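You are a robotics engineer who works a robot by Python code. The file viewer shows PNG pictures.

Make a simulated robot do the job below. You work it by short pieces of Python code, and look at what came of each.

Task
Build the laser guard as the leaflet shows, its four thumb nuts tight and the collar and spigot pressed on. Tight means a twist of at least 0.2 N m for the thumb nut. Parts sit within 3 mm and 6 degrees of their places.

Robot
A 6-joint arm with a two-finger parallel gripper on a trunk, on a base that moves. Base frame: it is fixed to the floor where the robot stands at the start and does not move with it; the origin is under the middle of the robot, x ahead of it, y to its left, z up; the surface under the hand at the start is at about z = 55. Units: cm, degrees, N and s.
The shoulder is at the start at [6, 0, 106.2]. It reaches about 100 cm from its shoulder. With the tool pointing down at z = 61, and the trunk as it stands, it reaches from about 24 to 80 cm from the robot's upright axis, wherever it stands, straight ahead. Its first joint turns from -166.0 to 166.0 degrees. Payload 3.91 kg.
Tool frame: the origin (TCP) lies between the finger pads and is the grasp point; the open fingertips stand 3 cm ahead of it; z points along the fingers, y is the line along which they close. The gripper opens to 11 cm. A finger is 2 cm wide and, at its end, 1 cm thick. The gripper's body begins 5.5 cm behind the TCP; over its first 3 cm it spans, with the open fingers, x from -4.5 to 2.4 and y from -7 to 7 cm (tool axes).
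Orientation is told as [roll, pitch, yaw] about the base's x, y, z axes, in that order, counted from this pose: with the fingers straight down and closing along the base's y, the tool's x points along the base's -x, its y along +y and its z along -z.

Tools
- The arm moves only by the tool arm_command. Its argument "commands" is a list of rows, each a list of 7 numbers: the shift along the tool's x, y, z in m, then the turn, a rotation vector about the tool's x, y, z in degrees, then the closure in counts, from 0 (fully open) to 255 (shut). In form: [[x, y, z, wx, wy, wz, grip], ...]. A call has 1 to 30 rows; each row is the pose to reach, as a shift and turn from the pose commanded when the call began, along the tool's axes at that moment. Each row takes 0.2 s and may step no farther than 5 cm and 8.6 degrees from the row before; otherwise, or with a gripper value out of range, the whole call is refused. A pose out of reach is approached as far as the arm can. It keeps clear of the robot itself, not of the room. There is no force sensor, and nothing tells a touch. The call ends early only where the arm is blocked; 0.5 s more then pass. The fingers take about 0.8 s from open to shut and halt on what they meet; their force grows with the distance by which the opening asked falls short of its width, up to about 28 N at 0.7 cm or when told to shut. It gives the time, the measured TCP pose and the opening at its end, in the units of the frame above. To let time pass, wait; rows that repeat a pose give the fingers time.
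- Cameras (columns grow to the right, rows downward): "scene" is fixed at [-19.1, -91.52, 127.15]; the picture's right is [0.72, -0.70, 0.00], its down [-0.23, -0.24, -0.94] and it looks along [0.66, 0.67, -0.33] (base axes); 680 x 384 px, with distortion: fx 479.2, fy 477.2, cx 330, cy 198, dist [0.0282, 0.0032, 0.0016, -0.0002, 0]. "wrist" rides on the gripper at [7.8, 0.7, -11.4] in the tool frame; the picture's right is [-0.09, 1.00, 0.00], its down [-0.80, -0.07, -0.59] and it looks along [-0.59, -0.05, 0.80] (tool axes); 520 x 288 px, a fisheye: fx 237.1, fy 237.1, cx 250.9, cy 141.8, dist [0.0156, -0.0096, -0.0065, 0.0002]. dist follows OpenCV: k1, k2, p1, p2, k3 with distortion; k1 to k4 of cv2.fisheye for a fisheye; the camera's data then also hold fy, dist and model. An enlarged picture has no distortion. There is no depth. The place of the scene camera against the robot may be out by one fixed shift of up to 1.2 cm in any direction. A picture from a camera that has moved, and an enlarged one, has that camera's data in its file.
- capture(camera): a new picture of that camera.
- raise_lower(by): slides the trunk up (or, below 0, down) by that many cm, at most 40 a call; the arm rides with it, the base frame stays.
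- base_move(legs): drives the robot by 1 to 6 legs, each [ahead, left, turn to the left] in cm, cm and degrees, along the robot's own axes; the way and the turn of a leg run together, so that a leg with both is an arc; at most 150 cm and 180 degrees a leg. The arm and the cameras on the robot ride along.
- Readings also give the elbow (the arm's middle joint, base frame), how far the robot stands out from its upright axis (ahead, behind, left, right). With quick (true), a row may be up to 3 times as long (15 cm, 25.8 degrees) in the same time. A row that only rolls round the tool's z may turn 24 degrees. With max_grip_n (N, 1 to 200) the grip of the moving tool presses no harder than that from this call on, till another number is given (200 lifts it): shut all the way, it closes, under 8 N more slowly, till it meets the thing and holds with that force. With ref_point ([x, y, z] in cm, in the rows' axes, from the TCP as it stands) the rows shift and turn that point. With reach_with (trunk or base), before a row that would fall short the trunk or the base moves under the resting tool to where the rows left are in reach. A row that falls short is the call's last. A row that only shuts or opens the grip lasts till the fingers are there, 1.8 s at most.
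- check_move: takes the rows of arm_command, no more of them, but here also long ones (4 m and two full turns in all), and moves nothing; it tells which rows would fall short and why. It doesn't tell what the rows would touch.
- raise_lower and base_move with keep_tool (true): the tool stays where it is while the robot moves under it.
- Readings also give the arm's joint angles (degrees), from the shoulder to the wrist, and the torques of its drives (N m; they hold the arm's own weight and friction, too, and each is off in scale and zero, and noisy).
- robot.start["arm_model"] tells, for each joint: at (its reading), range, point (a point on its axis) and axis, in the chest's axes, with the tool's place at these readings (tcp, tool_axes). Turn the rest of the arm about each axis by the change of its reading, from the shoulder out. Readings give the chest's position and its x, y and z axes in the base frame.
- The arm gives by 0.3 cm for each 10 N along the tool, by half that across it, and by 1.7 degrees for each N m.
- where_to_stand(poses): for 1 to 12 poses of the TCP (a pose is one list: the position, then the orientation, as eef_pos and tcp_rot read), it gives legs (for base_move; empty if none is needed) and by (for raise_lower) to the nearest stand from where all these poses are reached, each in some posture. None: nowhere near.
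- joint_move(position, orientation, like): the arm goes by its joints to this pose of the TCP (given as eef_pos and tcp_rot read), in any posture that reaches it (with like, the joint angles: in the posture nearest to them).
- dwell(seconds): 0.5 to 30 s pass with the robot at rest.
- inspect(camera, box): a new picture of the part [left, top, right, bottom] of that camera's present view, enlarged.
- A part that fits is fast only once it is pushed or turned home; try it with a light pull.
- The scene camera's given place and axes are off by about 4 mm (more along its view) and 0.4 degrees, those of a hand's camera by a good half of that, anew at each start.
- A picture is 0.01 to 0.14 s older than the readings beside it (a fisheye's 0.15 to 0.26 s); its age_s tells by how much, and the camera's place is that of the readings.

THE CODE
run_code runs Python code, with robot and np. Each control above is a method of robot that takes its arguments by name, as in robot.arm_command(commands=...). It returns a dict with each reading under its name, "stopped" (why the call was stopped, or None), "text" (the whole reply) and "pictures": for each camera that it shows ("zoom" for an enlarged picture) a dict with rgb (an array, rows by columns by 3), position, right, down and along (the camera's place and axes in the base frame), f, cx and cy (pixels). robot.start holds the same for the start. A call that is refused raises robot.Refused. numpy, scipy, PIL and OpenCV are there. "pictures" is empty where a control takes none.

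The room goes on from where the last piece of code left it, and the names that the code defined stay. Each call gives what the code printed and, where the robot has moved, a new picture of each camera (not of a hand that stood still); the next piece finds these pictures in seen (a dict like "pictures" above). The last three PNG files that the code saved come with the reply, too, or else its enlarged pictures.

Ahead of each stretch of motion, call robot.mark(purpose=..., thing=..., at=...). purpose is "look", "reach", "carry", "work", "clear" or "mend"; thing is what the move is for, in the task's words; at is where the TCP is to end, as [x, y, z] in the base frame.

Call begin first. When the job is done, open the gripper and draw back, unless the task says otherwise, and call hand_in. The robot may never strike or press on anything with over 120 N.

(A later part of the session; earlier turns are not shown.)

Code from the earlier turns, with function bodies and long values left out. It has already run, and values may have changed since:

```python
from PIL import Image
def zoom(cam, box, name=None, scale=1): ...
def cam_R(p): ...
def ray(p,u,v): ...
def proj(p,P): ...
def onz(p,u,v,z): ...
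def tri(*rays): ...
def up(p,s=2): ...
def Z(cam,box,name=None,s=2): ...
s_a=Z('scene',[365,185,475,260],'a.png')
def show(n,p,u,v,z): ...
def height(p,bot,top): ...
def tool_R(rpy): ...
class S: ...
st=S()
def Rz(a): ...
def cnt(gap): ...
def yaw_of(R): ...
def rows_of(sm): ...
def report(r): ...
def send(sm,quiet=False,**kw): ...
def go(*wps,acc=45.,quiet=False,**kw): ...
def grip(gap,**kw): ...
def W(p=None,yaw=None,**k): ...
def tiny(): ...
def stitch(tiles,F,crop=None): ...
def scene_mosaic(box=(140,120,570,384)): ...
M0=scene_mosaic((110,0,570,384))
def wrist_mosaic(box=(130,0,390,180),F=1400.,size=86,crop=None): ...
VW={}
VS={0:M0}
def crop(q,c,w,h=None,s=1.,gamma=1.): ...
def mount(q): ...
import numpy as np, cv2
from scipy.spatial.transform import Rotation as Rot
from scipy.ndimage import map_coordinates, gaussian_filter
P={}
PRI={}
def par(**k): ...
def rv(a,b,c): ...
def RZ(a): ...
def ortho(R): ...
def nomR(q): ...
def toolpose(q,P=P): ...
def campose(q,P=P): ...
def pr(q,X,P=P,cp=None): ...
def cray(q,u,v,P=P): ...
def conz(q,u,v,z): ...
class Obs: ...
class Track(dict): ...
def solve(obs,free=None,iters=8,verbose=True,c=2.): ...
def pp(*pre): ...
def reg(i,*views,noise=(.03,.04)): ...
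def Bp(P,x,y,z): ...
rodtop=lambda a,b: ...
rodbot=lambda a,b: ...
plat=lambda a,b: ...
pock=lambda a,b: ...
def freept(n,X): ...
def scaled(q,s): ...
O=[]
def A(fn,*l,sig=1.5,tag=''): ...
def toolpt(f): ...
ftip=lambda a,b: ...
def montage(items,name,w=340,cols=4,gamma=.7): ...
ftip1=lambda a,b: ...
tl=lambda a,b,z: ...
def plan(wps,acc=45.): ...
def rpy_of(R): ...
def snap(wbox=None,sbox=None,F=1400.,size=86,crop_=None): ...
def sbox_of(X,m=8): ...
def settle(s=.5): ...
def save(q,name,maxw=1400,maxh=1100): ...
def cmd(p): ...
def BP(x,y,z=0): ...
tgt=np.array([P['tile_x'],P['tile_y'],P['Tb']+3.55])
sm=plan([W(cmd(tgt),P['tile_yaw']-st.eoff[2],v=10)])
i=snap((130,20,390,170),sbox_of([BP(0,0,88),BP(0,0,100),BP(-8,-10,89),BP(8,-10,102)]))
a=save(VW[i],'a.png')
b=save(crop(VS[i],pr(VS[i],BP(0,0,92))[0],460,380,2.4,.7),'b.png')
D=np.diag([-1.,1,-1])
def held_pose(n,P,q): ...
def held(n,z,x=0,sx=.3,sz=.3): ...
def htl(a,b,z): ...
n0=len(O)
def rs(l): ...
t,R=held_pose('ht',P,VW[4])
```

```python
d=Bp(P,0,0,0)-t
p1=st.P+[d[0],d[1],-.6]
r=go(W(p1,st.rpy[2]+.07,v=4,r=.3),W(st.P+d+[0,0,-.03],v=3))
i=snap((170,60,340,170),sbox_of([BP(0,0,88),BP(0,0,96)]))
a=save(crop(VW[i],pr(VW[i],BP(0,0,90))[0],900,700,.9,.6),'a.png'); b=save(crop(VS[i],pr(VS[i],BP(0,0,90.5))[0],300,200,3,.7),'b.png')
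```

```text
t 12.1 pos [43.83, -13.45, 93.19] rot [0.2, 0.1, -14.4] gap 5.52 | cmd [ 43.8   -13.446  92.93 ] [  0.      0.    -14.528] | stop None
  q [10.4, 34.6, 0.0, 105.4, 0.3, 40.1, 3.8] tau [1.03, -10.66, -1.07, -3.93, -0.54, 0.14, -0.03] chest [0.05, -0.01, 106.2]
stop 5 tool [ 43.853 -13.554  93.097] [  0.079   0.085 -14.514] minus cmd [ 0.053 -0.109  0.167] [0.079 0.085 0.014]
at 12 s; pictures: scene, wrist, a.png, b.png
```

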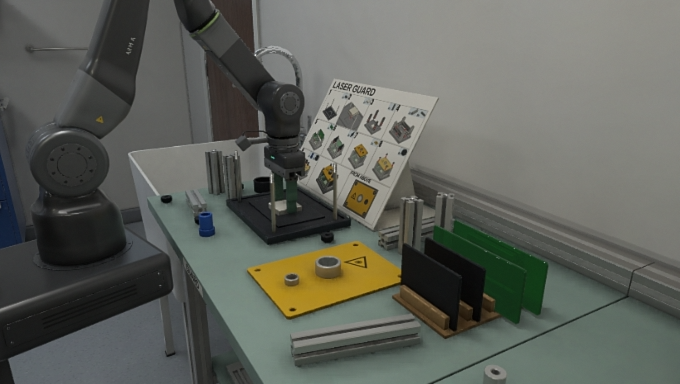

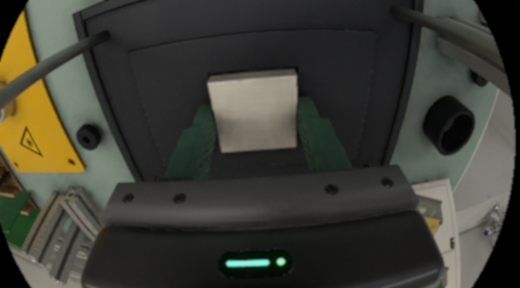

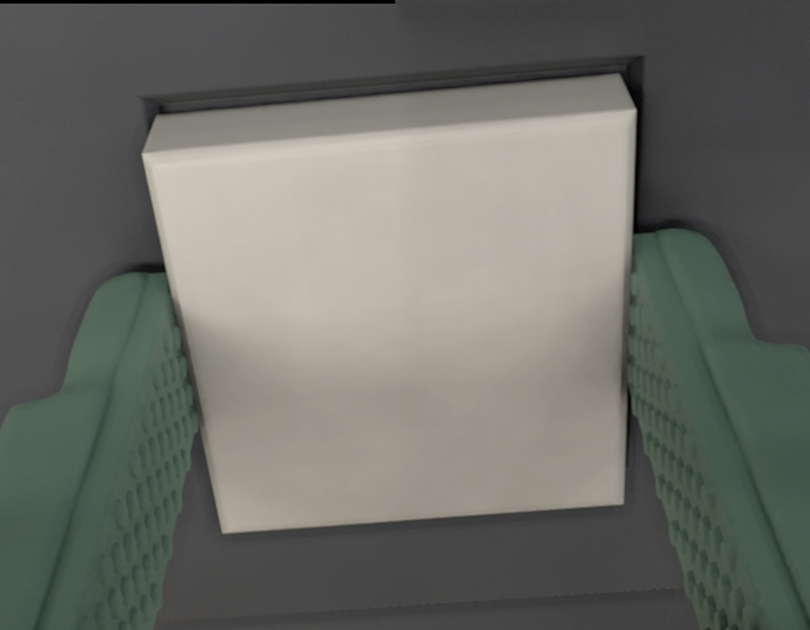

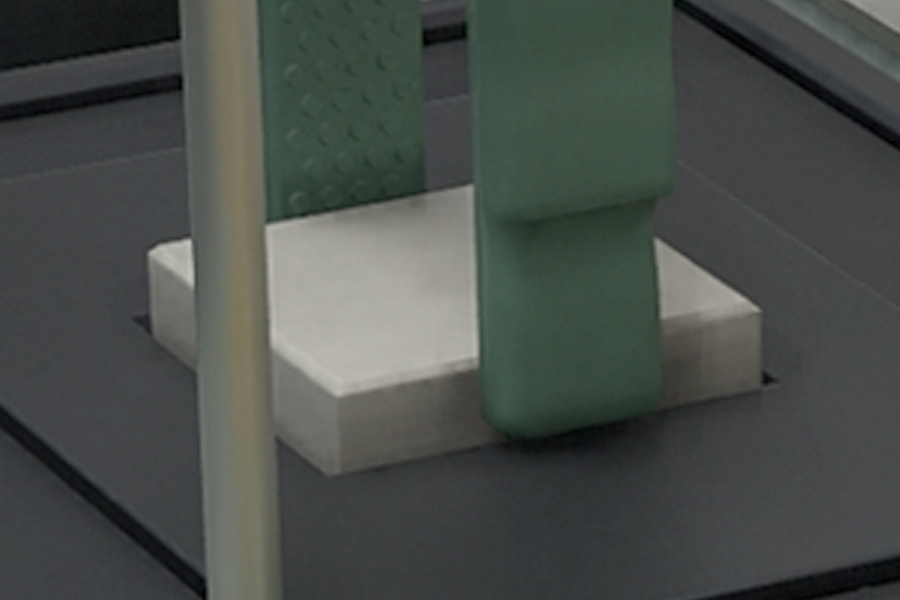

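```python
src2=r'''
def seg(A_,B_,n=8,m=.08):
    A_=np.array(A_,float);B_=np.array(B_,float); t=np.linspace(m,1-m,n)[:,None]
    return A_+(B_-A_)*t, np.tile((B_-A_)/np.linalg.norm(B_-A_),(n,1))
def circ(r,z,n=32,c=(0,0),a0=0,a1=360):
    a=np.radians(np.linspace(a0,a1,n,endpoint=False)); 
    return np.stack([c[0]+r*np.cos(a),c[1]+r*np.sin(a),np.full(n,z)],1), np.stack([-np.sin(a),np.cos(a),0*a],1)
def put(pose,XT): 
    t,R=pose; return t+XT[0]@R.T, XT[1]@R.T
def cylsil(pose,o,r,z0,z1,side,n=10,c=(0,0)):
    t,R=pose; v=R.T@(o-t); v=v[:2]-np.array(c); d=np.linalg.norm(v); a=np.arctan2(v[1],v[0])+side*np.arccos(min(r/d,1))
    x,y=c[0]+r*np.cos(a),c[1]+r*np.sin(a); return put(pose,seg((x,y,z0),(x,y,z1),n,0.))
def hit_box(o,X,pose,lo,hi,eps=.06):
    t,R=pose; a=(o-t)@R; b=(X-t)@R; d=b-a; L=np.linalg.norm(d,axis=1)
    with np.errstate(divide='ignore',invalid='ignore'):
        t1=(np.array(lo)-a)/d; t2=(np.array(hi)-a)/d
    tn=np.minimum(t1,t2).max(1); tf=np.maximum(t1,t2).min(1)
    return (tn<tf)&(tf>0)&(tn<1-eps/L)
def hand_boxes(q):
    ps=toolpose(q); g=q['gap']/2
    return [(ps,(-1.1,g-.03,-5.5),(1.1,g+1.6,3.08)),(ps,(-1.1,-g-1.6,-5.5),(1.1,-g+.03,3.08)),(ps,(-2.6,-6.2,-11),(2.5,6.2,-5.3))]
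def find(q,fn,w=6,sig=.7,thr=2.,occ=(),pol=0,tag='',keep=None,gam=.6,minn=3):
    cp=campose(q); X,Tn=fn(P,q,cp[0]); uv=pr(q,X,P,cp); tv=pr(q,X+.01*Tn,P,cp)-uv; tv/=np.linalg.norm(tv,axis=1)[:,None]+1e-12
    nv=np.stack([-tv[:,1],tv[:,0]],1); ok=((X-cp[0])@cp[1][:,2])>1
    for b in occ: ok&=~hit_box(cp[0],X,*b)
    if keep is not None: ok&=keep(X,uv)
    H,Wd=q['rgb'].shape[:2]; ok&=(uv[:,0]>w+4)&(uv[:,0]<Wd-w-5)&(uv[:,1]>w+4)&(uv[:,1]<H-w-5)
    off=np.arange(-w-2,w+2.01,.5); ts=np.arange(-2,2.1,1.)
    G=uv[:,None,None]+nv[:,None,None]*off[None,:,None,None]+tv[:,None,None]*ts[None,None,:,None]
    G=np.nan_to_num(G).clip(-1e4,1e4).astype(np.float32).reshape(len(X),-1,2)
    I=cv2.remap(q['rgb'],G[...,0],G[...,1],cv2.INTER_CUBIC).reshape(len(X),len(off),len(ts),3).astype(float)
    ok&=~((I.max(3)==0).any((1,2)))
    I=(255*(I/255)**gam).mean(2); g=gaussian_filter(I,(0,2.,0),order=(0,1,0),mode='nearest')*2
    m=np.linalg.norm(g,axis=2)/1.73
    if pol: m=m*(np.sign(g.sum(2))==pol)
    pk=np.zeros_like(m,bool); pk[:,1:-1]=(m[:,1:-1]>=m[:,:-2])&(m[:,1:-1]>m[:,2:]); pk&=(np.abs(off)<=w)[None]
    sc=m*pk*np.exp(-off**2/(2*(w*.6)**2))[None]; j=sc.argmax(1).clip(1,len(off)-2); ii=np.arange(len(X))
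    y0,y1,y2=m[ii,j-1],m[ii,j],m[ii,j+1]; o_=off[j]+.5*np.clip(.5*(y0-y2)/np.minimum(y0-2*y1+y2,-1e-9),-1,1)
    ok&=(y1>thr)&pk[ii,j]
    if ok.sum()<minn: return None
    return Obs(q,fn,(uv+nv*o_[:,None])[ok],nv[ok],np.where(ok)[0],sig,tag)
def fit(jobs,free,base=(),ws=(10,5,3),verbose=True):
    """jobs: list of (view, [fn...], occluders or function giving them)"""
    for w in ws:
        E=[]
        for q,fns,occ in jobs:
            oc=occ() if callable(occ) else occ
            for fn in (fns() if callable(fns) else fns):
                e=find(q,fn,w,occ=oc)
                if e is not None: E.append(e)
        solve(list(base)+E,free,iters=5,verbose=False,c=max(1.5,w/3))
    if verbose:
        r=np.concatenate([e.res(P)*e.sig for e in E]); print('edges',len(E),'pts',len(r),'median |r| %.2f px'%np.median(np.abs(r)),'within 1px %.2f'%np.mean(np.abs(r)<1))
    return E
def overlay(q,fns,center,size,out=680,gamma=.7,occ=(),h=None):
    cc=pr(q,center)[0]; t=crop(q,cc,size,h or size,out/size+1e-9,gamma); im=t['rgb'].copy(); cp=campose(t)
    for fn in fns:
        X=fn(P,t,cp[0]); X=np.atleast_2d(X[0] if isinstance(X,tuple) else X); ok=np.ones(len(X),bool)
        for b in occ: ok&=~hit_box(cp[0],X,*b)
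        for u,v in pr(t,X[ok],P,cp):
            if abs(u)<1e4 and abs(v)<1e4: cv2.circle(im,(int(round(u*16)),int(round(v*16))),18,(255,0,0),-1,cv2.LINE_AA,4)
    t['rgb']=im; return t
def sheet(ts,name='a.png',cols=2):
    h=max(t['rgb'].shape[0] for t in ts); w=max(t['rgb'].shape[1] for t in ts); rows=int(np.ceil(len(ts)/cols))
    im=np.zeros((rows*h,min(cols,len(ts))*w,3),np.uint8); out=[]
    for i,t in enumerate(ts):
        ox,oy=(i%cols)*w,(i//cols)*h; a=t['rgb']; im[oy:oy+a.shape[0],ox:ox+a.shape[1]]=a
        u={k:v for k,v in t.items() if k!='rgb'}; u['cx']+=ox; u['cy']+=oy; out.append(u)
    Image.fromarray(im).save(name); return out
def extr(pose,Lname,q):
    """visible edges of an extrusion along its local z from 0 to L"""
    t,R=pose(P,q); o=(campose(q)[0]-t)@R; fns=[]; L=P[Lname]
    def mk(f): return lambda P,q,o_: put(pose(P,q),f(P))
    for k in range(4):
        Rk=RZ(90*k); ok=Rk.T@o; v=ok[:2]-np.array([P['Eh'],0]); vis=ok[0]>P['Eh']+.08*np.linalg.norm(v)
        def e(a,b,Rk=Rk,n=8,m=.08): return mk(lambda P: seg(Rk@np.array(a(P)),Rk@np.array(b(P)),n,m))
        for s in (-1,1):
            for z,endvis in ((1,o[2]>L),(0,o[2]<0)):
                if vis or endvis:
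                    fns.append(e(lambda P,s=s,z=z:(P['Eh'],s*P['Es'],z*P[Lname]),lambda P,s=s,z=z:(P['Eh'],s*(P['Eh']-P['Ec']),z*P[Lname]),n=5,m=.2))
            if vis: fns.append(e(lambda P,s=s:(P['Eh'],s*P['Es'],0),lambda P,s=s:(P['Eh'],s*P['Es'],P[Lname]),n=14,m=.04))
            cv=(ok[0]+s*ok[1])>2*P['Eh']-P['Ec']
            fv=ok[0]>P['Eh']
            if fv!=cv: fns.append(e(lambda P,s=s:(P['Eh'],s*(P['Eh']-P['Ec']),0),lambda P,s=s:(P['Eh'],s*(P['Eh']-P['Ec']),P[Lname]),n=14,m=.04))
    if o[2]>L: fns.append(mk(lambda P:circ(P['Eb'],P[Lname],20)))
    if o[2]<0: fns.append(mk(lambda P:circ(P['Eb'],0,20)))
    return fns
'''
exec(src2)
par(Eh=(1.5,.03),Es=(.4,.05),Ec=(.12,.05),Eb=(.56,.05),Lp=(10.8,.5))
def stand(n): return lambda P,q=None:(np.array([P[n+'_x'],P[n+'_y'],P['Tb']]),RZ(P[n+'_yaw']))
q=VW[0]
ts=[overlay(VW[0],[],[42,8,98.8],330),overlay(M0,[],[42,8,98.5],230)]
m=sheet(ts)
```

```text
at 12 s; pictures: a.png
```

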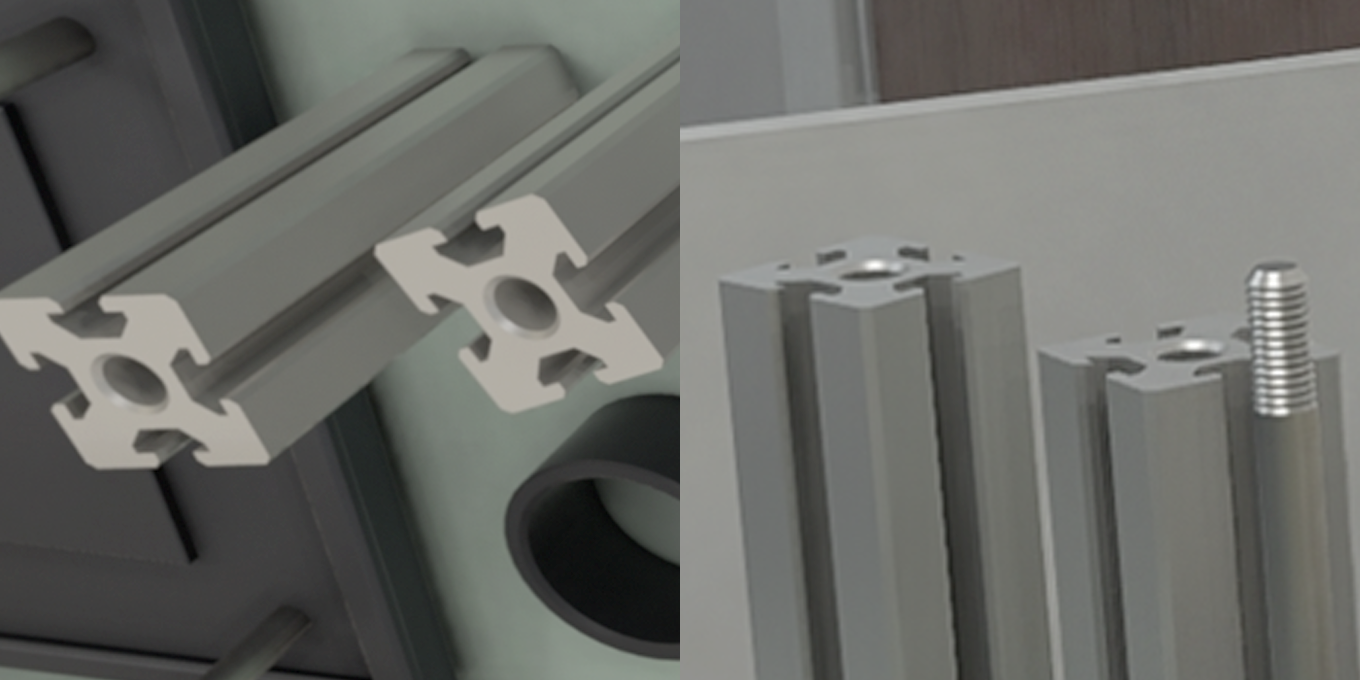

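```python
def init_post(n,q,c,e1,e2,z=98.85):
    C=conz(q,*c,z); d=conz(q,*e2,z)-conz(q,*e1,z); y=(np.degrees(np.arctan2(d[1],d[0]))+45+15)%90-45-15
    par(**{n+'_x':C[0],n+'_y':C[1],n+'_yaw':y}); print(n,C,y)
init_post('P1',m[0],(521,304),(512,413),(655,373)); init_post('P2',m[0],(129,381),(98,468),(262,463))
s_a['cam']='scene'; s_a['id']=0
init_post('P3',s_a,(597,146),(578,184),(713,161)); init_post('P4',s_a,(939,104),(853,123),(1019,139))
def pbox(n): return (stand(n)(P),(-1.5,-1.5,0),(1.5,1.5,P['Lp']))
def rodbox(a,b): return ((Bp(P,a*7,b*10,0),RZ(0)),(-.5,-.5,0),(.5,.5,12.4))
basebox=lambda:((Bp(P,0,0,0),RZ(P['Byaw'])),(-9.6,-12.6,-1.5),(9.6,12.6,.35))
jobs=[(VW[0],lambda:extr(stand('P1'),'Lp',VW[0]),hand_boxes(VW[0])),(VW[0],lambda:extr(stand('P2'),'Lp',VW[0]),[pbox('P1')]),
(VW[1],lambda:extr(stand('P1'),'Lp',VW[1]),hand_boxes(VW[1])),
(M0,lambda:extr(stand('P1'),'Lp',M0),[]),(M0,lambda:extr(stand('P2'),'Lp',M0),[rodbox(-1,1),basebox()])]
E1=fit(jobs,lambda n:n[:2] in('P1','P2') or n[0]=='E' or n=='Lp',ws=(6,4,3))
pp('P1','P2','E','Lp')
sheet([overlay(VW[0],extr(stand('P1'),'Lp',VW[0])+extr(stand('P2'),'Lp',VW[0]),[42,8,96],400),overlay(M0,extr(stand('P1'),'Lp',M0)+extr(stand('P2'),'Lp',M0),[42,8,94],340)]);
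```

```text
P1 [41.633 11.132 98.85 ] 10.831461507461086
P2 [42.374  4.354 98.85 ] -3.01414702892248
P3 [ 48.324 -44.144  98.85 ] -20.384936084474035
P4 [ 54.478 -47.148  98.85 ] 28.419501447649537
edges 83 pts 659 median |r| 0.33 px within 1px 0.81
P1_x=41.662(0.002)  P1_y=11.164(0.002)  P1_yaw=11.595(0.093)
P2_x=42.384(0.003)  P2_y=4.427(0.005)  P2_yaw=-3.416(0.158)
Eh=1.505(0.002)  Es=0.397(0.003)  Ec=0.138(0.007)  Eb=0.537(0.004)
Lp=10.929(0.003)
at 12 s; pictures: a.png
```

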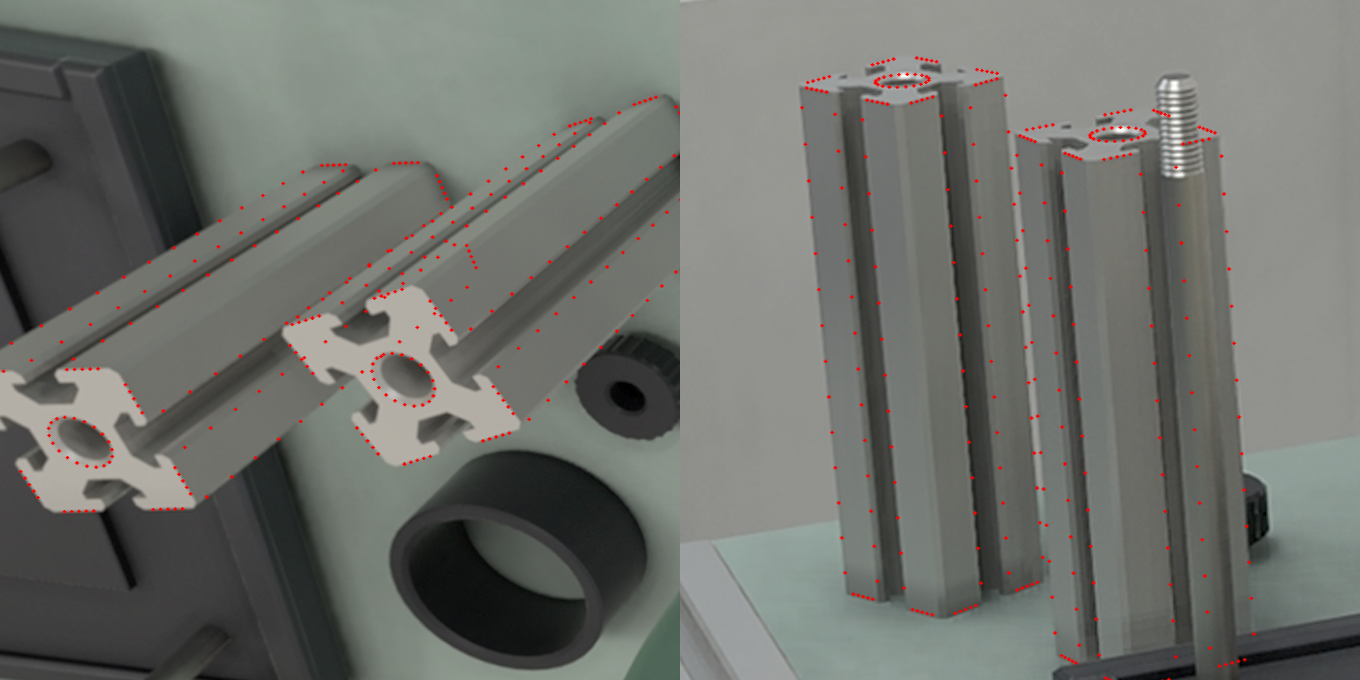

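```python
par(Br=(.4,.02),Brt=(.25,.03))
PRI['Bdx']=(7,.005);PRI['Bdy']=(10,.005)
def rodpose(P,a,b): return Bp(P,a*P['Bdx'],b*P['Bdy'],0),np.eye(3)
def rodfns(a,b,z0=.6,z1=10.2,top=True):
    f=[(lambda P,q,o,s=s:cylsil(rodpose(P,a,b),o,P['Br'],z0,z1,s,16)) for s in (-1,1)]
    if top: f.append(lambda P,q,o:put(rodpose(P,a,b),circ(P['Brt'],P['Bh'],12)))
    return f
AB=[(-1,-1),(-1,1),(1,-1),(1,1)]
jobs+=[(M0,sum([rodfns(*ab,top=False) for ab in AB],[]),[]),(VW[1],rodfns(-1,-1)+rodfns(-1,1)+rodfns(1,1),hand_boxes(VW[1])),(VW[0],rodfns(-1,-1)+rodfns(-1,1),hand_boxes(VW[0]))]
def zmin(z): return ((np.array([50,-60,80.]),RZ(0)),(-30,-10,0),(30,10,z-80))
hi=lambda z:[((np.array([43,-55,80.]),RZ(-14.7)),(-12,-9,0),(12,7.5,z-80))]
jobs+=[(M0,lambda:extr(stand('P3'),'Lp',M0),hi(97)),(M0,lambda:extr(stand('P4'),'Lp',M0),hi(97))]
E1=fit(jobs,None,base=O,ws=(4,3))
pp('s','w','B','T','v','P','E','L')
sheet([overlay(M0,extr(stand('P3'),'Lp',M0)+extr(stand('P4'),'Lp',M0),[51,-45,95],400),overlay(VW[1],rodfns(-1,1)+extr(stand('P1'),'Lp',VW[1]),[41,5,97],850)]);
```

```text
edges 131 pts 1089 median |r| 0.21 px within 1px 0.89
sx=0.320(0.119)  sy=-0.063(0.151)  sz=1.235(0.090)  sa=-0.341(0.027)  sb=0.111(0.046)  sc=0.120(0.026)  sf=1.001(0.002)  spt_x=26.319(0.035)  spt_y=-9.683(0.038)  spt_z=92.306(0.066)
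wx=0.306(0.018)  wy=-0.253(0.014)  wz=0.125(0.057)  wa=-0.009(0.042)  wb=-0.100(0.041)  wc=0.094(0.039)  wf=1.000(0.001)
Bx=43.814(0.024)  By=-13.519(0.022)  Byaw=-14.724(0.042)  Bf=1.300(0.010)  Bh=12.310(0.029)  Bdx=7.005(0.004)  Bdy=9.998(0.004)  Bpx=5.408(0.011)  Bpy=8.407(0.015)  Bph=0.352(0.029)  Bk=2.976(0.007)  Br=0.396(0.002)  Brt=0.273(0.003)
T=88.175(0.062)  Tb=87.962(0.055)
v0_x=0.037(0.027)  v0_y=-0.011(0.024)  v0_z=-0.008(0.023)  v0_a=-0.028(0.032)  v0_b=0.008(0.032)  v0_c=0.010(0.027)  v1_x=-0.011(0.021)  v1_y=0.020(0.021)  v1_z=-0.047(0.025)  v1_a=0.024(0.032)  v1_b=-0.025(0.032)  v1_c=0.001(0.027)  v2_x=0.008(0.023)  v2_y=-0.063(0.023)  v2_z=0.009(0.025)  v2_a=-0.011(0.040)  v2_b=0.001(0.040)  v2_c=-0.004(0.039)  v3_x=0.000(0.000)  v3_y=0.000(0.000)  v3_z=0.000(0.000)  v3_a=0.000(0.000)  v3_b=0.000(0.000)  v3_c=0.000(0.000)  v4_x=-0.044(0.022)  v4_y=0.072(0.021)  v4_z=0.001(0.024)  v4_a=0.015(0.039)  v4_b=0.009(0.040)  v4_c=0.006(0.037)  v5_x=0.000(0.000)  v5_y=0.000(0.000)  v5_z=0.000(0.000)  v5_a=0.000(0.000)  v5_b=0.000(0.000)  v5_c=0.000(0.000)
P1_x=41.646(0.022)  P1_y=11.186(0.021)  P1_yaw=11.661(0.100)  P2_x=42.375(0.022)  P2_y=4.430(0.022)  P2_yaw=-3.337(0.167)  P3_x=48.070(0.055)  P3_y=-44.363(0.041)  P3_yaw=-20.717(0.284)  P4_x=54.149(0.062)  P4_y=-47.369(0.044)  P4_yaw=27.291(0.226)
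Eh=1.505(0.002)  Es=0.397(0.003)  Ec=0.138(0.006)  Eb=0.538(0.004)
Lp=10.990(0.009)
at 12 s; pictures: a.png
```

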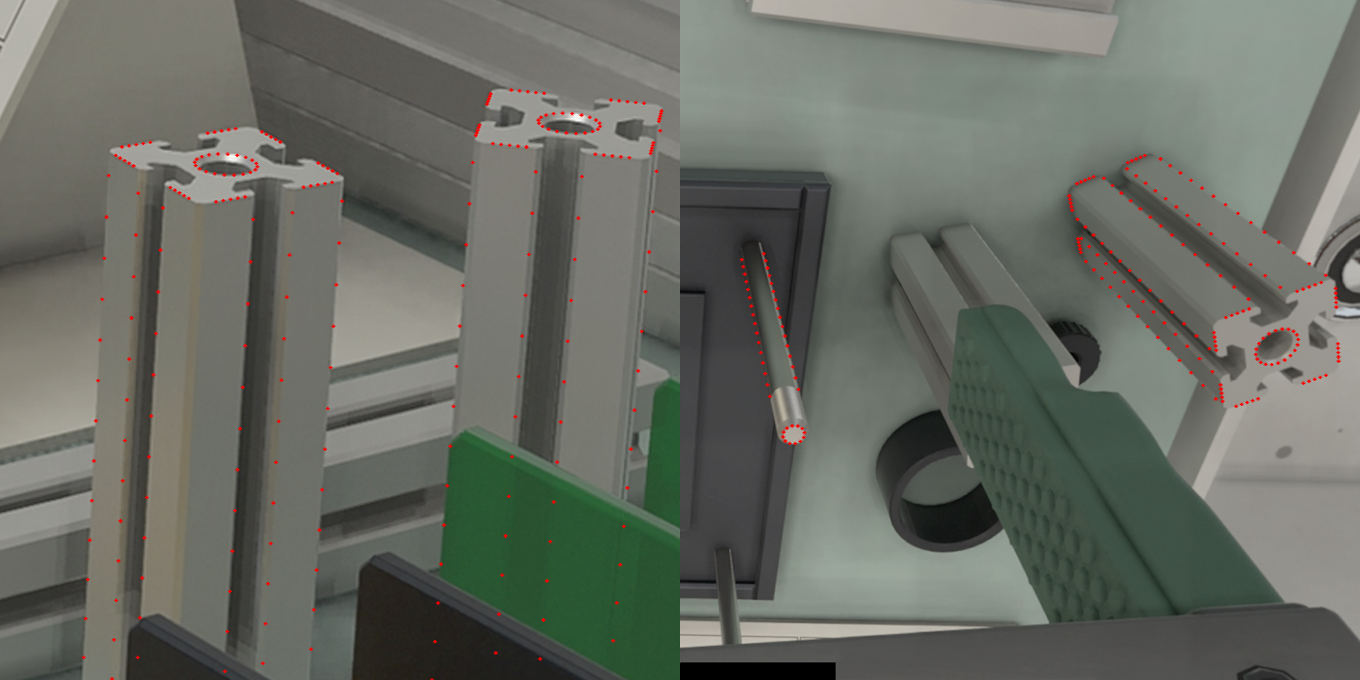

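```python
BASE=list(O)+E1
def cmd(p): return np.array(p,float)-st.off
st.off=np.array([.03,-.17,.1])
robot.mark(purpose='clear',thing='white tile',at=[43.8,-13.5,99])
grip(7.0,quiet=True)
n='P2'; g=np.array([P[n+'_x'],P[n+'_y'],98.4]); yw=P[n+'_yaw']
robot.mark(purpose='reach',thing='post',at=g.round(1).tolist())
sm=plan([W(st.P+[0,0,6],r=2),W([43.5,-10.5,107],r=4,gap=4.6),W(cmd(g+[0,0,8.5]),yw,r=3),W(cmd(g),v=12)])
r=send(np.vstack([sm,np.r_[sm[-1,:6],0]]))
i=snap((170,0,340,170),sbox_of([g+[0,0,6],g-[0,0,11],BP(0,0,89)]))
a=save(VW[i],'a.png',700); b=save(VS[i],'b.png')
```

```text
t 17.9 pos [42.22, 4.37, 98.4] rot [0.1, 0.2, -3.4] gap 3.0 | cmd [42.345  4.6   98.3  ] [ 0.     0.    -3.337] | stop None
  q [-17.2, 24.5, 0.0, 109.1, 0.3, 46.4, 20.4] tau [0.36, -8.73, -0.99, -5.56, -0.63, -0.14, 0.04] chest [0.12, 0.07, 106.27]
stop 6 tool [42.27   4.541 98.379] [ 0.139  0.145 -3.375] minus cmd [-0.074 -0.059  0.079] [ 0.139  0.145 -0.038]
at 18 s; pictures: scene, wrist, a.png, b.png
```

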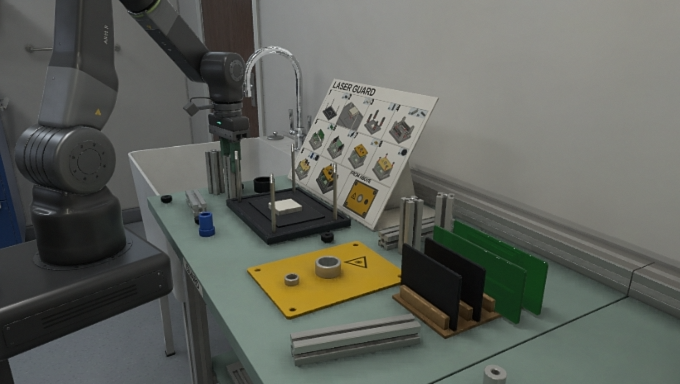

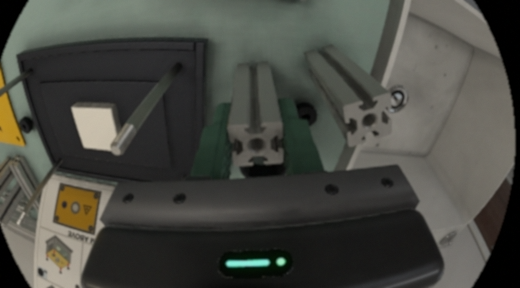

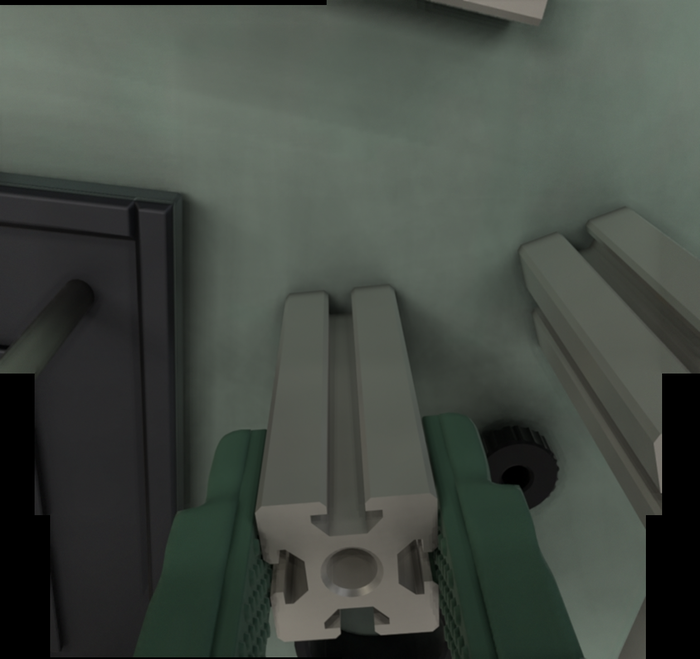

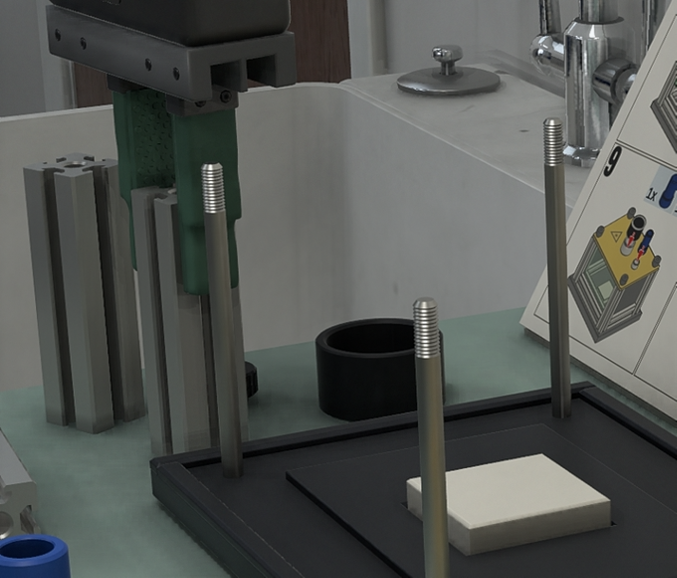

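```python
def rodxy(a,b): return Bp(P,a*P['Bdx'],b*P['Bdy'],P['Bh'])
def hp(n): return lambda P,q: held_pose(n,P,q)
def post_hover_fit(n,ab,extra_w=(),extra_s=(),show=True,ws=(10,5,3)):
    rt=rodxy(*ab)
    i=snap((130,0,380,175),sbox_of([rt+[0,0,16],rt-[0,0,13]]))
    w,s=VW[i],VS[i]
    def hb(q): return (held_pose(n,P,q),(-1.5,-1.5,0),(1.5,1.5,11))
    J=[(w,lambda:extr(hp(n),'Lp',w),hand_boxes(w)),(s,lambda:extr(hp(n),'Lp',s),hand_boxes(s)+list(extra_s)),
       (w,rodfns(*ab,z0=.4,z1=8,top=False),lambda:hand_boxes(w)+[hb(w)]),(s,rodfns(*ab,top=False),list(extra_s))]+[(w,f,lambda:hand_boxes(w)+[hb(w)]) for f in extra_w]
    E=fit(J,lambda k:k.startswith(n+'_') or k.startswith('v%d_'%i),ws=ws)
    t,R=held_pose(n,P,w); e=Rot.from_matrix(RZ(-P['Byaw'])@R).as_euler('xyz',degrees=True)
    print('bottom - rod top',t-rt,'tilt/yaw in base plate axes',e); pp(n+'_','v%d_'%i)
    if show:
        sheet([overlay(w,extr(hp(n),'Lp',w)+rodfns(*ab,z0=.4,z1=8,top=False)+sum(extra_w,[]),t+[0,0,1],900,out=620),overlay(s,extr(hp(n),'Lp',s)+rodfns(*ab),t+[0,0,2],460,out=620)])
    return i,E,t,R
def platfns():
    f=[]
    for (a0,b0),(a1,b1) in (((-1,-1),(-1,1)),((-1,1),(1,1)),((1,-1),(-1,-1))):
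        f.append(lambda P,q,o,a0=a0,b0=b0,a1=a1,b1=b1:seg(plat(a0,b0)(P),plat(a1,b1)(P),16,.03))
    return f
ab=(-1,1); rt=rodxy(*ab); st.off=np.array([-.03,-.1,.08])
robot.mark(purpose='carry',thing='post',at=[round(rt[0],1),round(rt[1],1),99.9])
r=go(W(st.P+[0,0,15.2],r=2.2),W(cmd(rt+[0,0,11.3]),P['Byaw'],v=12))
settle()
held('H2',-10.42,x=.1)
i,E,t,R=post_hover_fit('H2',ab)
```

```text
t 20.2 pos [39.59, -2.13, 113.11] rot [0.2, 0.1, -14.8] gap 3.0 | cmd [ 39.61   -1.969 113.005] [  0.      0.    -14.724] | stop None
  q [-7.6, 7.0, 0.0, 101.0, 0.1, 72.0, 22.3] tau [0.56, -6.43, -1.21, -9.34, -0.76, 0.12, 0.01] chest [0.1, 0.04, 106.27]
stop 7 tool [ 39.647  -2.127 113.147] [  0.05    0.094 -14.806] minus cmd [ 0.037 -0.158  0.142] [ 0.05   0.094 -0.082]
edges 29 pts 259 median |r| 0.27 px within 1px 0.88
bottom - rod top [ 0.109 -0.17   0.904] tilt/yaw in base plate axes [-0.153  0.086  0.196]
H2_x=0.166(0.004)  H2_y=-0.029(0.005)  H2_z=-10.474(0.009)  H2_a=-0.157(0.028)  H2_b=-0.028(0.025)  H2_c=0.273(0.082)
v7_x=-0.092(0.009)  v7_y=-0.047(0.011)  v7_z=0.017(0.010)  v7_a=-0.040(0.034)  v7_b=0.031(0.035)  v7_c=0.005(0.040)
at 21 s; pictures: scene, wrist, a.png
```

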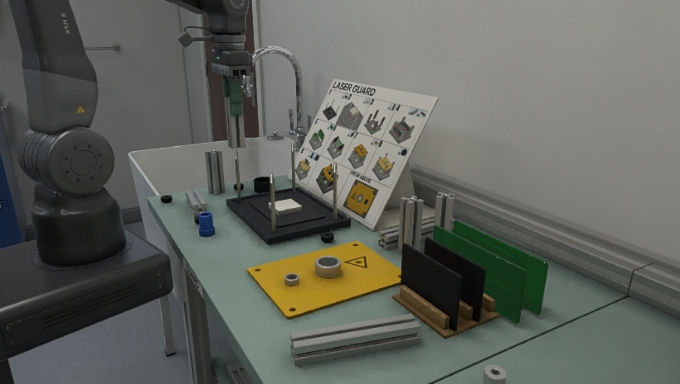

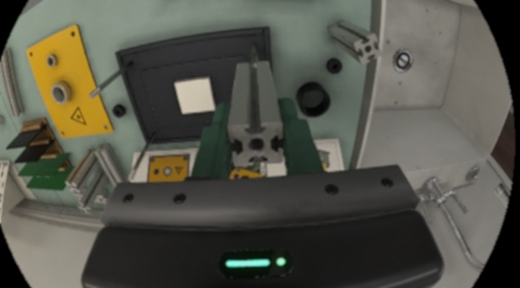

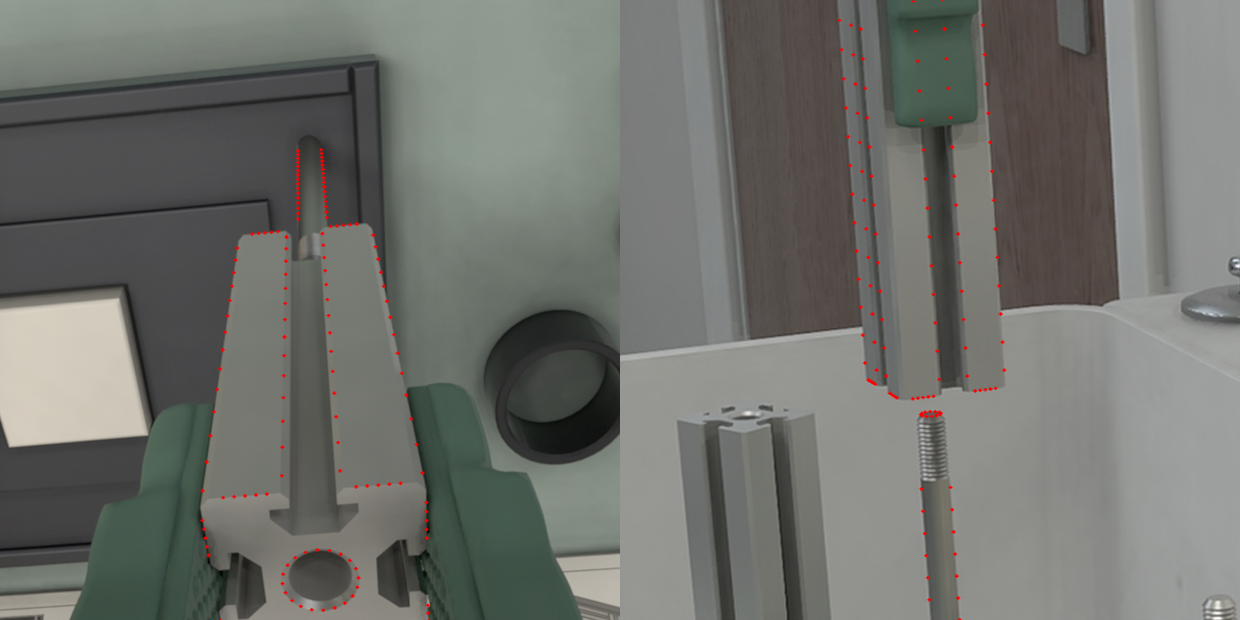

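```python
def post_down(ab,t,R,n):
    rt=rodxy(*ab); d=rt-t; e=Rot.from_matrix(RZ(-P['Byaw'])@R).as_euler('xyz',degrees=True)
    yw=st.rpy[2]-e[2]; p=st.P+[d[0],d[1],0]; z0=st.P[2]+d[2]
    r=go(W([p[0],p[1],z0+.45],yw,v=3,r=.15),W([p[0],p[1],z0-1.],v=3,r=.1),W([p[0],p[1],z0-P['Bh']+1.2],v=9,r=.1),W([p[0],p[1],z0-P['Bh']-.04],v=3))
    rb=rt-[0,0,P['Bh']]
    i=snap((170,0,340,170),sbox_of([rt+[0,0,3],rb-[0,0,2]])); w,s=VW[i],VS[i]
    sheet([overlay(w,[],rb+[0,0,6],900,out=560,gamma=.6),overlay(s,[],rb+[0,0,6],480,out=560,gamma=.6)])
    return i
BASE+=E
i=post_down(ab,t,R,'H2')
```

```text
t 23.5 pos [39.44, -1.86, 100.0] rot [0.1, 0.1, -14.8] gap 3.0 | cmd [39.501 -1.799 99.751] [  0.      0.    -14.921] | stop None
  q [-7.9, 19.6, 0.0, 112.9, 0.0, 47.6, 22.6] tau [-0.75, -7.35, -1.8, -5.5, -0.37, -0.15, -0.02] chest [0.11, 0.02, 106.28]
stop 8 tool [39.415 -1.974 99.894] [  0.027   0.043 -14.806] minus cmd [-0.085 -0.175  0.143] [0.027 0.043 0.115]
at 24 s; pictures: scene, wrist, a.png
```

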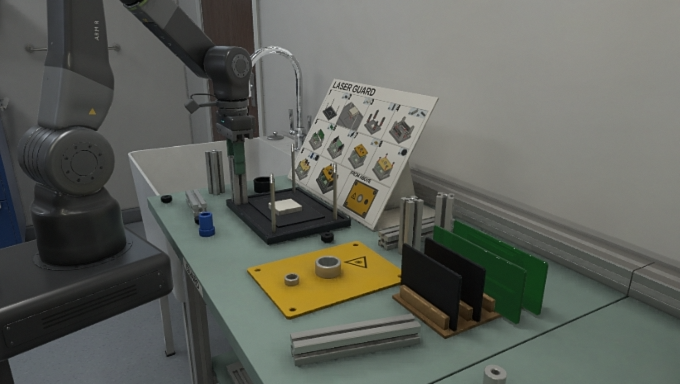

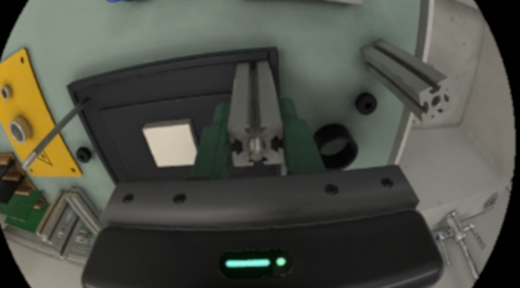

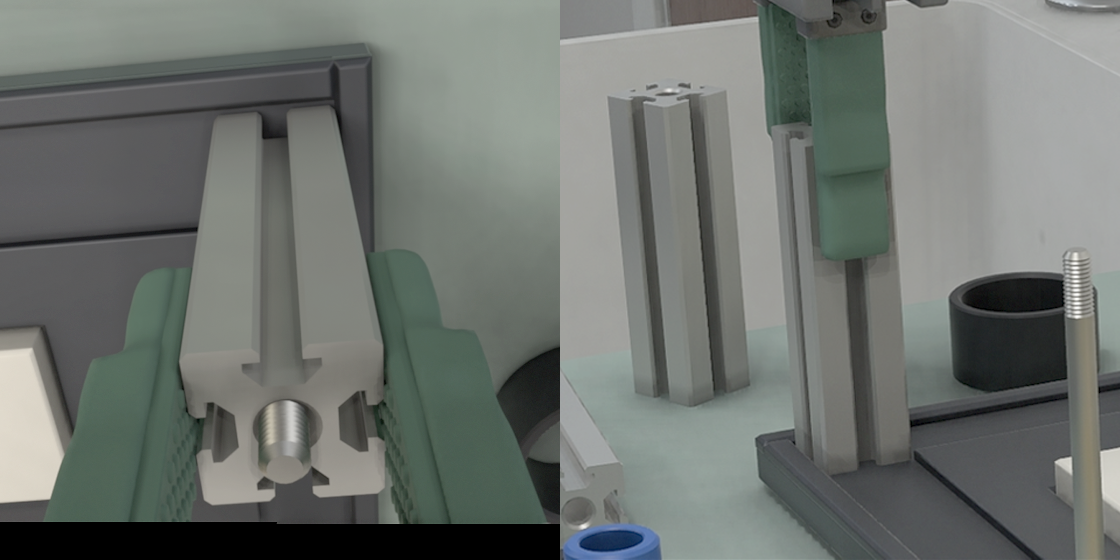

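```python
def next_post(n,via=None,yaw=None,top=106.3):
    robot.mark(purpose='clear',thing='post',at=(st.P+[0,0,6]).round(1).tolist())
    grip(4.6,quiet=True)
    g=np.array([P[n+'_x'],P[n+'_y'],98.4]); yw=P[n+'_yaw'] if yaw is None else yaw
    robot.mark(purpose='reach',thing='post',at=g.round(1).tolist())
    wps=[W([st.P[0],st.P[1],top+.8],r=2)]+(via or [])+[W(cmd([g[0],g[1],top-.3]),yw,r=2.5),W(cmd(g),v=12)]
    sm=plan(wps); return send(np.vstack([sm,np.r_[sm[-1,:6],0]]))
def post_to(ab,via=None,yaw=None):
    rt=rodxy(*ab)
    robot.mark(purpose='carry',thing='post',at=[round(rt[0],1),round(rt[1],1),99.9])
    r=go(W([st.P[0],st.P[1],114.2],r=3),*(via or []),W(cmd(rt+[0,0,11.3]),P['Byaw'] if yaw is None else yaw,v=18)); settle()
st.off=np.array([-.02,-.12,.1])
r=next_post('P1')
assert 2.85<r['finger_gap']<3.1
post_to((1,1))
held('H1',-10.45,x=.05)
i,E,t,R=post_hover_fit('H1',(1,1),extra_w=[platfns()])
```

```text
t 28.4 pos [41.65, 11.02, 98.29] rot [0.1, 0.3, 11.4] gap 3.0 | cmd [41.666 11.306 98.3  ] [ 0.     0.    11.661] | stop None
  q [-27.3, 25.5, 0.0, 107.7, 0.2, 47.0, 15.7] tau [-0.48, -9.99, -1.24, -6.27, -0.65, 0.04, 0.11] chest [0.13, 0.09, 106.27]
t 31.8 pos [53.1, -5.51, 113.09] rot [-0.1, -0.1, -14.7] gap 3.0 | cmd [ 53.15   -5.51  112.985] [  0.      0.    -14.724] | stop None
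  q [-1.1, 24.4, 0.0, 80.0, 0.0, 75.5, 15.9] tau [-1.05, -12.03, -1.65, -9.45, -0.88, -0.05, 0.15] chest [0.22, 0.03, 106.13]
stop 9 tool [ 53.195  -5.58  112.966] [  0.076  -0.123 -14.702] minus cmd [ 0.044 -0.069 -0.019] [ 0.076 -0.123  0.022]
edges 30 pts 268 median |r| 0.35 px within 1px 0.81
bottom - rod top [0.075 0.091 0.983] tilt/yaw in base plate axes [ 0.027 -0.082  0.001]
H1_x=-0.015(0.004)  H1_y=0.008(0.006)  H1_z=-10.388(0.008)  H1_a=0.035(0.036)  H1_b=0.020(0.024)  H1_c=-0.054(0.081)
v9_x=0.006(0.010)  v9_y=0.035(0.009)  v9_z=0.190(0.009)  v9_a=-0.076(0.027)  v9_b=0.041(0.035)  v9_c=0.033(0.035)
at 32 s; pictures: scene, wrist, a.png
```

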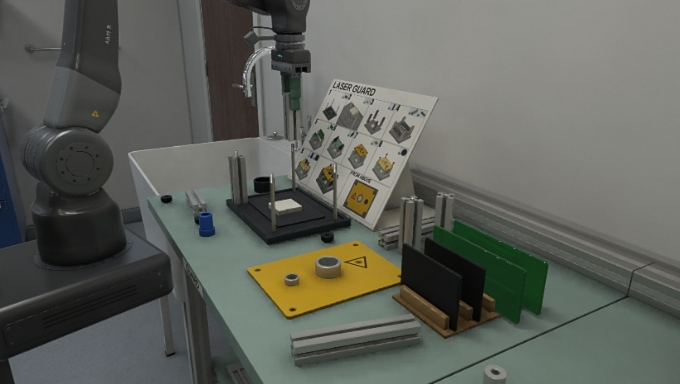

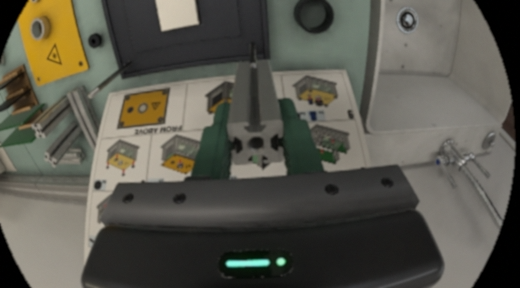

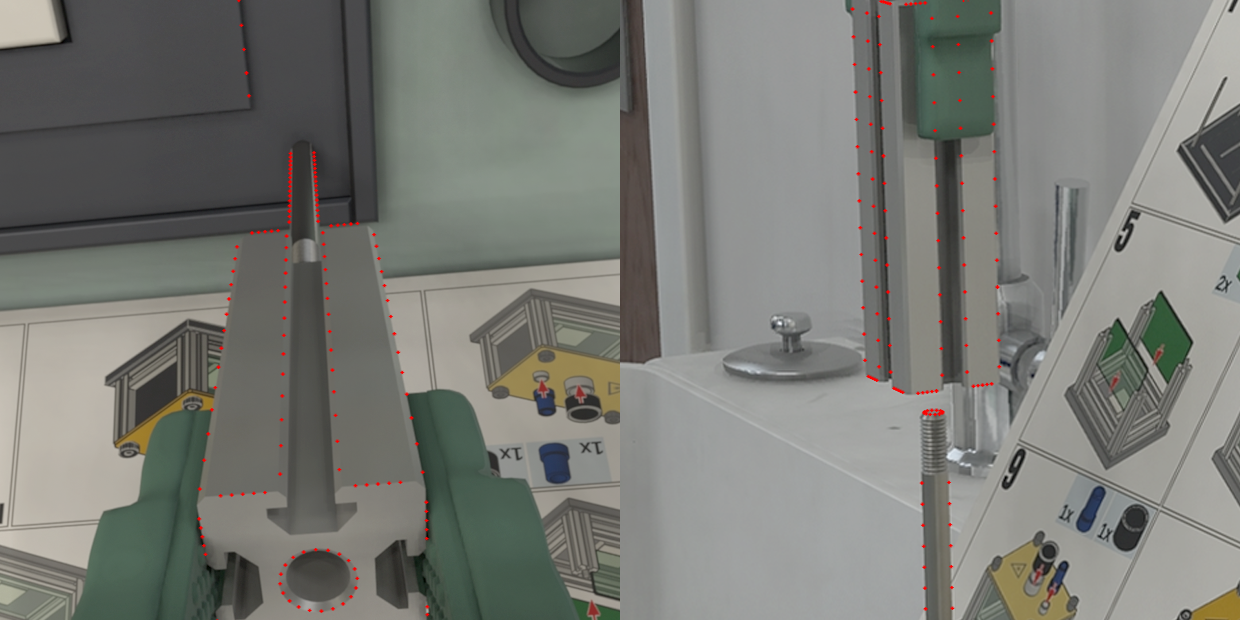

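```python
BASE+=E
_reg=reg
def reg(i,*v): _reg(i,*v,noise=(.08,.06))
for k in list(PRI):
    if k[0]=='v' and k[-2]=='_' and not k.startswith('v1_'): PRI[k]=(0,.08 if k[-1] in 'xyz' else .06)
i=post_down((1,1),t,R,'H1')
q=wrist_mosaic((0,40,150,200),F=800.,size=60,crop=np.array([[-2.2,-.9],[-.3,.6]])); q['id']=i; VX={i:q}
save(q,'b.png',1000)
```

```text
t 35.2 pos [53.07, -5.65, 99.8] rot [-0.1, 0.0, -14.7] gap 3.0 | cmd [53.075 -5.601 99.652] [  0.      0.    -14.726] | stop None
  q [-0.9, 33.9, 0.0, 90.2, 0.1, 55.8, 15.6] tau [1.26, -11.51, -1.6, -5.04, -0.88, 0.27, 0.07] chest [0.23, 0.06, 106.14]
stop 10 tool [53.137 -5.719 99.71 ] [  0.072  -0.006 -14.813] minus cmd [ 0.062 -0.117  0.058] [ 0.072 -0.006 -0.088]
at 35 s; pictures: scene, wrist, a.png, b.png
```

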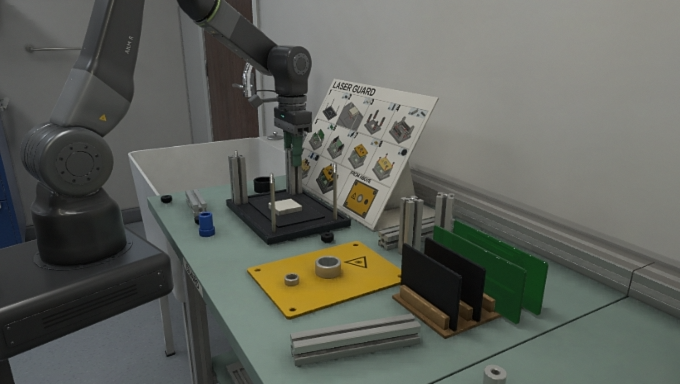

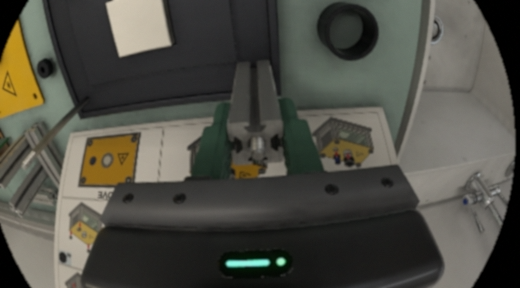

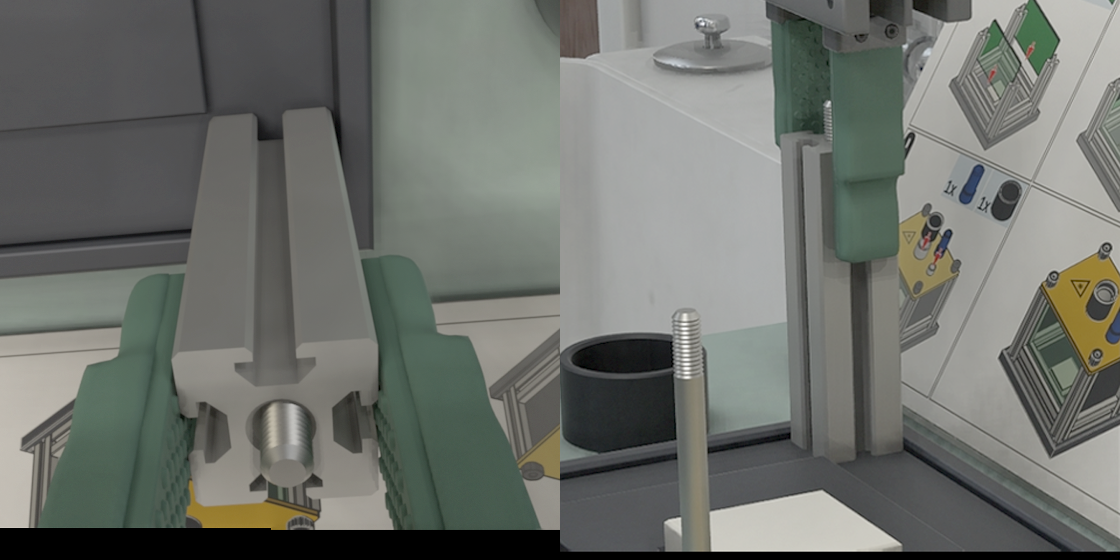

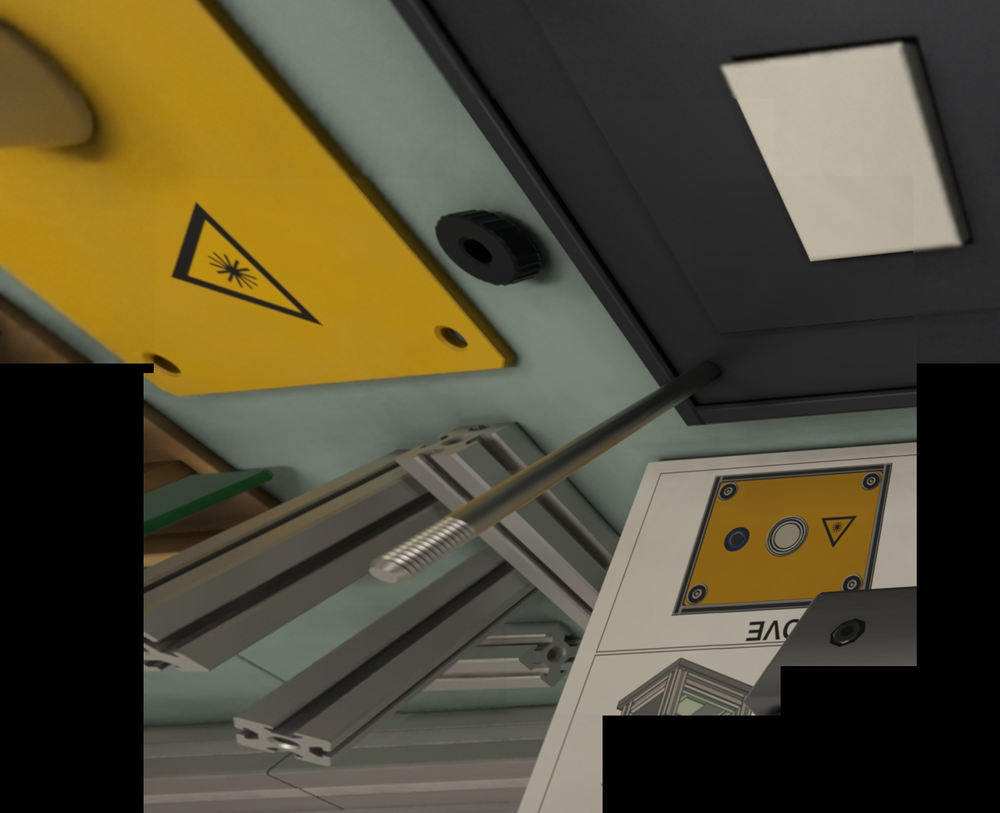

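```python
a=save(VX[10],'t.png',1000)
print(pr(a,[[P['P4_x'],P['P4_y'],P['Tb']+11],[P['P3_x'],P['P3_y'],P['Tb']+11],rodxy(1,-1)]))
st.off=np.array([.03,-.17,.1])
r=next_post('P3')
assert 2.85<r['finger_gap']<3.1
i=snap((100,0,420,180),F=1100.,crop_=np.array([[-.9,-.8],[.9,.25]])); aP3=save(VW[i],'b.png',1200)
post_to((-1,-1))
held('H3',-10.45,x=.05)
i,E,t,R=post_hover_fit('H3',(-1,-1),extra_w=[platfns()])
```

```text
[[275.405 752.757]
 [114.462 656.928]
 [367.766 587.2  ]]
t 40.9 pos [48.05, -44.37, 98.27] rot [0.3, 0.1, -20.6] gap 2.99 | cmd [ 48.04  -44.193  98.3  ] [  0.      0.    -20.717] | stop None
  q [40.5, 49.7, 0.0, 63.7, 0.2, 66.7, -20.0] tau [-0.33, -17.16, -1.37, -7.7, -0.74, 0.29, 0.04] chest [0.16, -0.12, 106.17]
stop 11 tool [ 48.065 -44.407  98.269] [  0.323   0.131 -20.638] minus cmd [ 0.025 -0.215 -0.031] [0.323 0.131 0.079]
t 44.7 pos [34.38, -21.38, 113.23] rot [0.0, 0.4, -14.9] gap 2.99 | cmd [ 34.472 -21.193 113.116] [  0.      0.    -14.724] | stop None
  q [26.2, 9.6, 0.0, 98.1, 0.0, 72.5, -11.4] tau [-0.25, -6.55, -1.45, -9.58, -0.86, 0.12, 0.11] chest [0.09, -0.1, 106.2]
stop 12 tool [ 34.48  -21.369 113.171] [  0.101   0.277 -14.899] minus cmd [ 0.007 -0.176  0.055] [ 0.101  0.277 -0.175]
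edges 30 pts 269 median |r| 0.27 px within 1px 0.86
bottom - rod top [-0.029  0.087  1.064] tilt/yaw in base plate axes [ 0.147  0.129 -0.096]
H3_x=-0.013(0.004)  H3_y=0.017(0.005)  H3_z=-10.395(0.009)  H3_a=0.116(0.032)  H3_b=-0.088(0.025)  H3_c=0.126(0.091)
v12_x=0.033(0.008)  v12_y=0.013(0.011)  v12_z=0.072(0.009)  v12_a=-0.084(0.033)  v12_b=-0.041(0.022)  v12_c=-0.047(0.034)
at 45 s; pictures: scene, wrist, b.png, a.png
```

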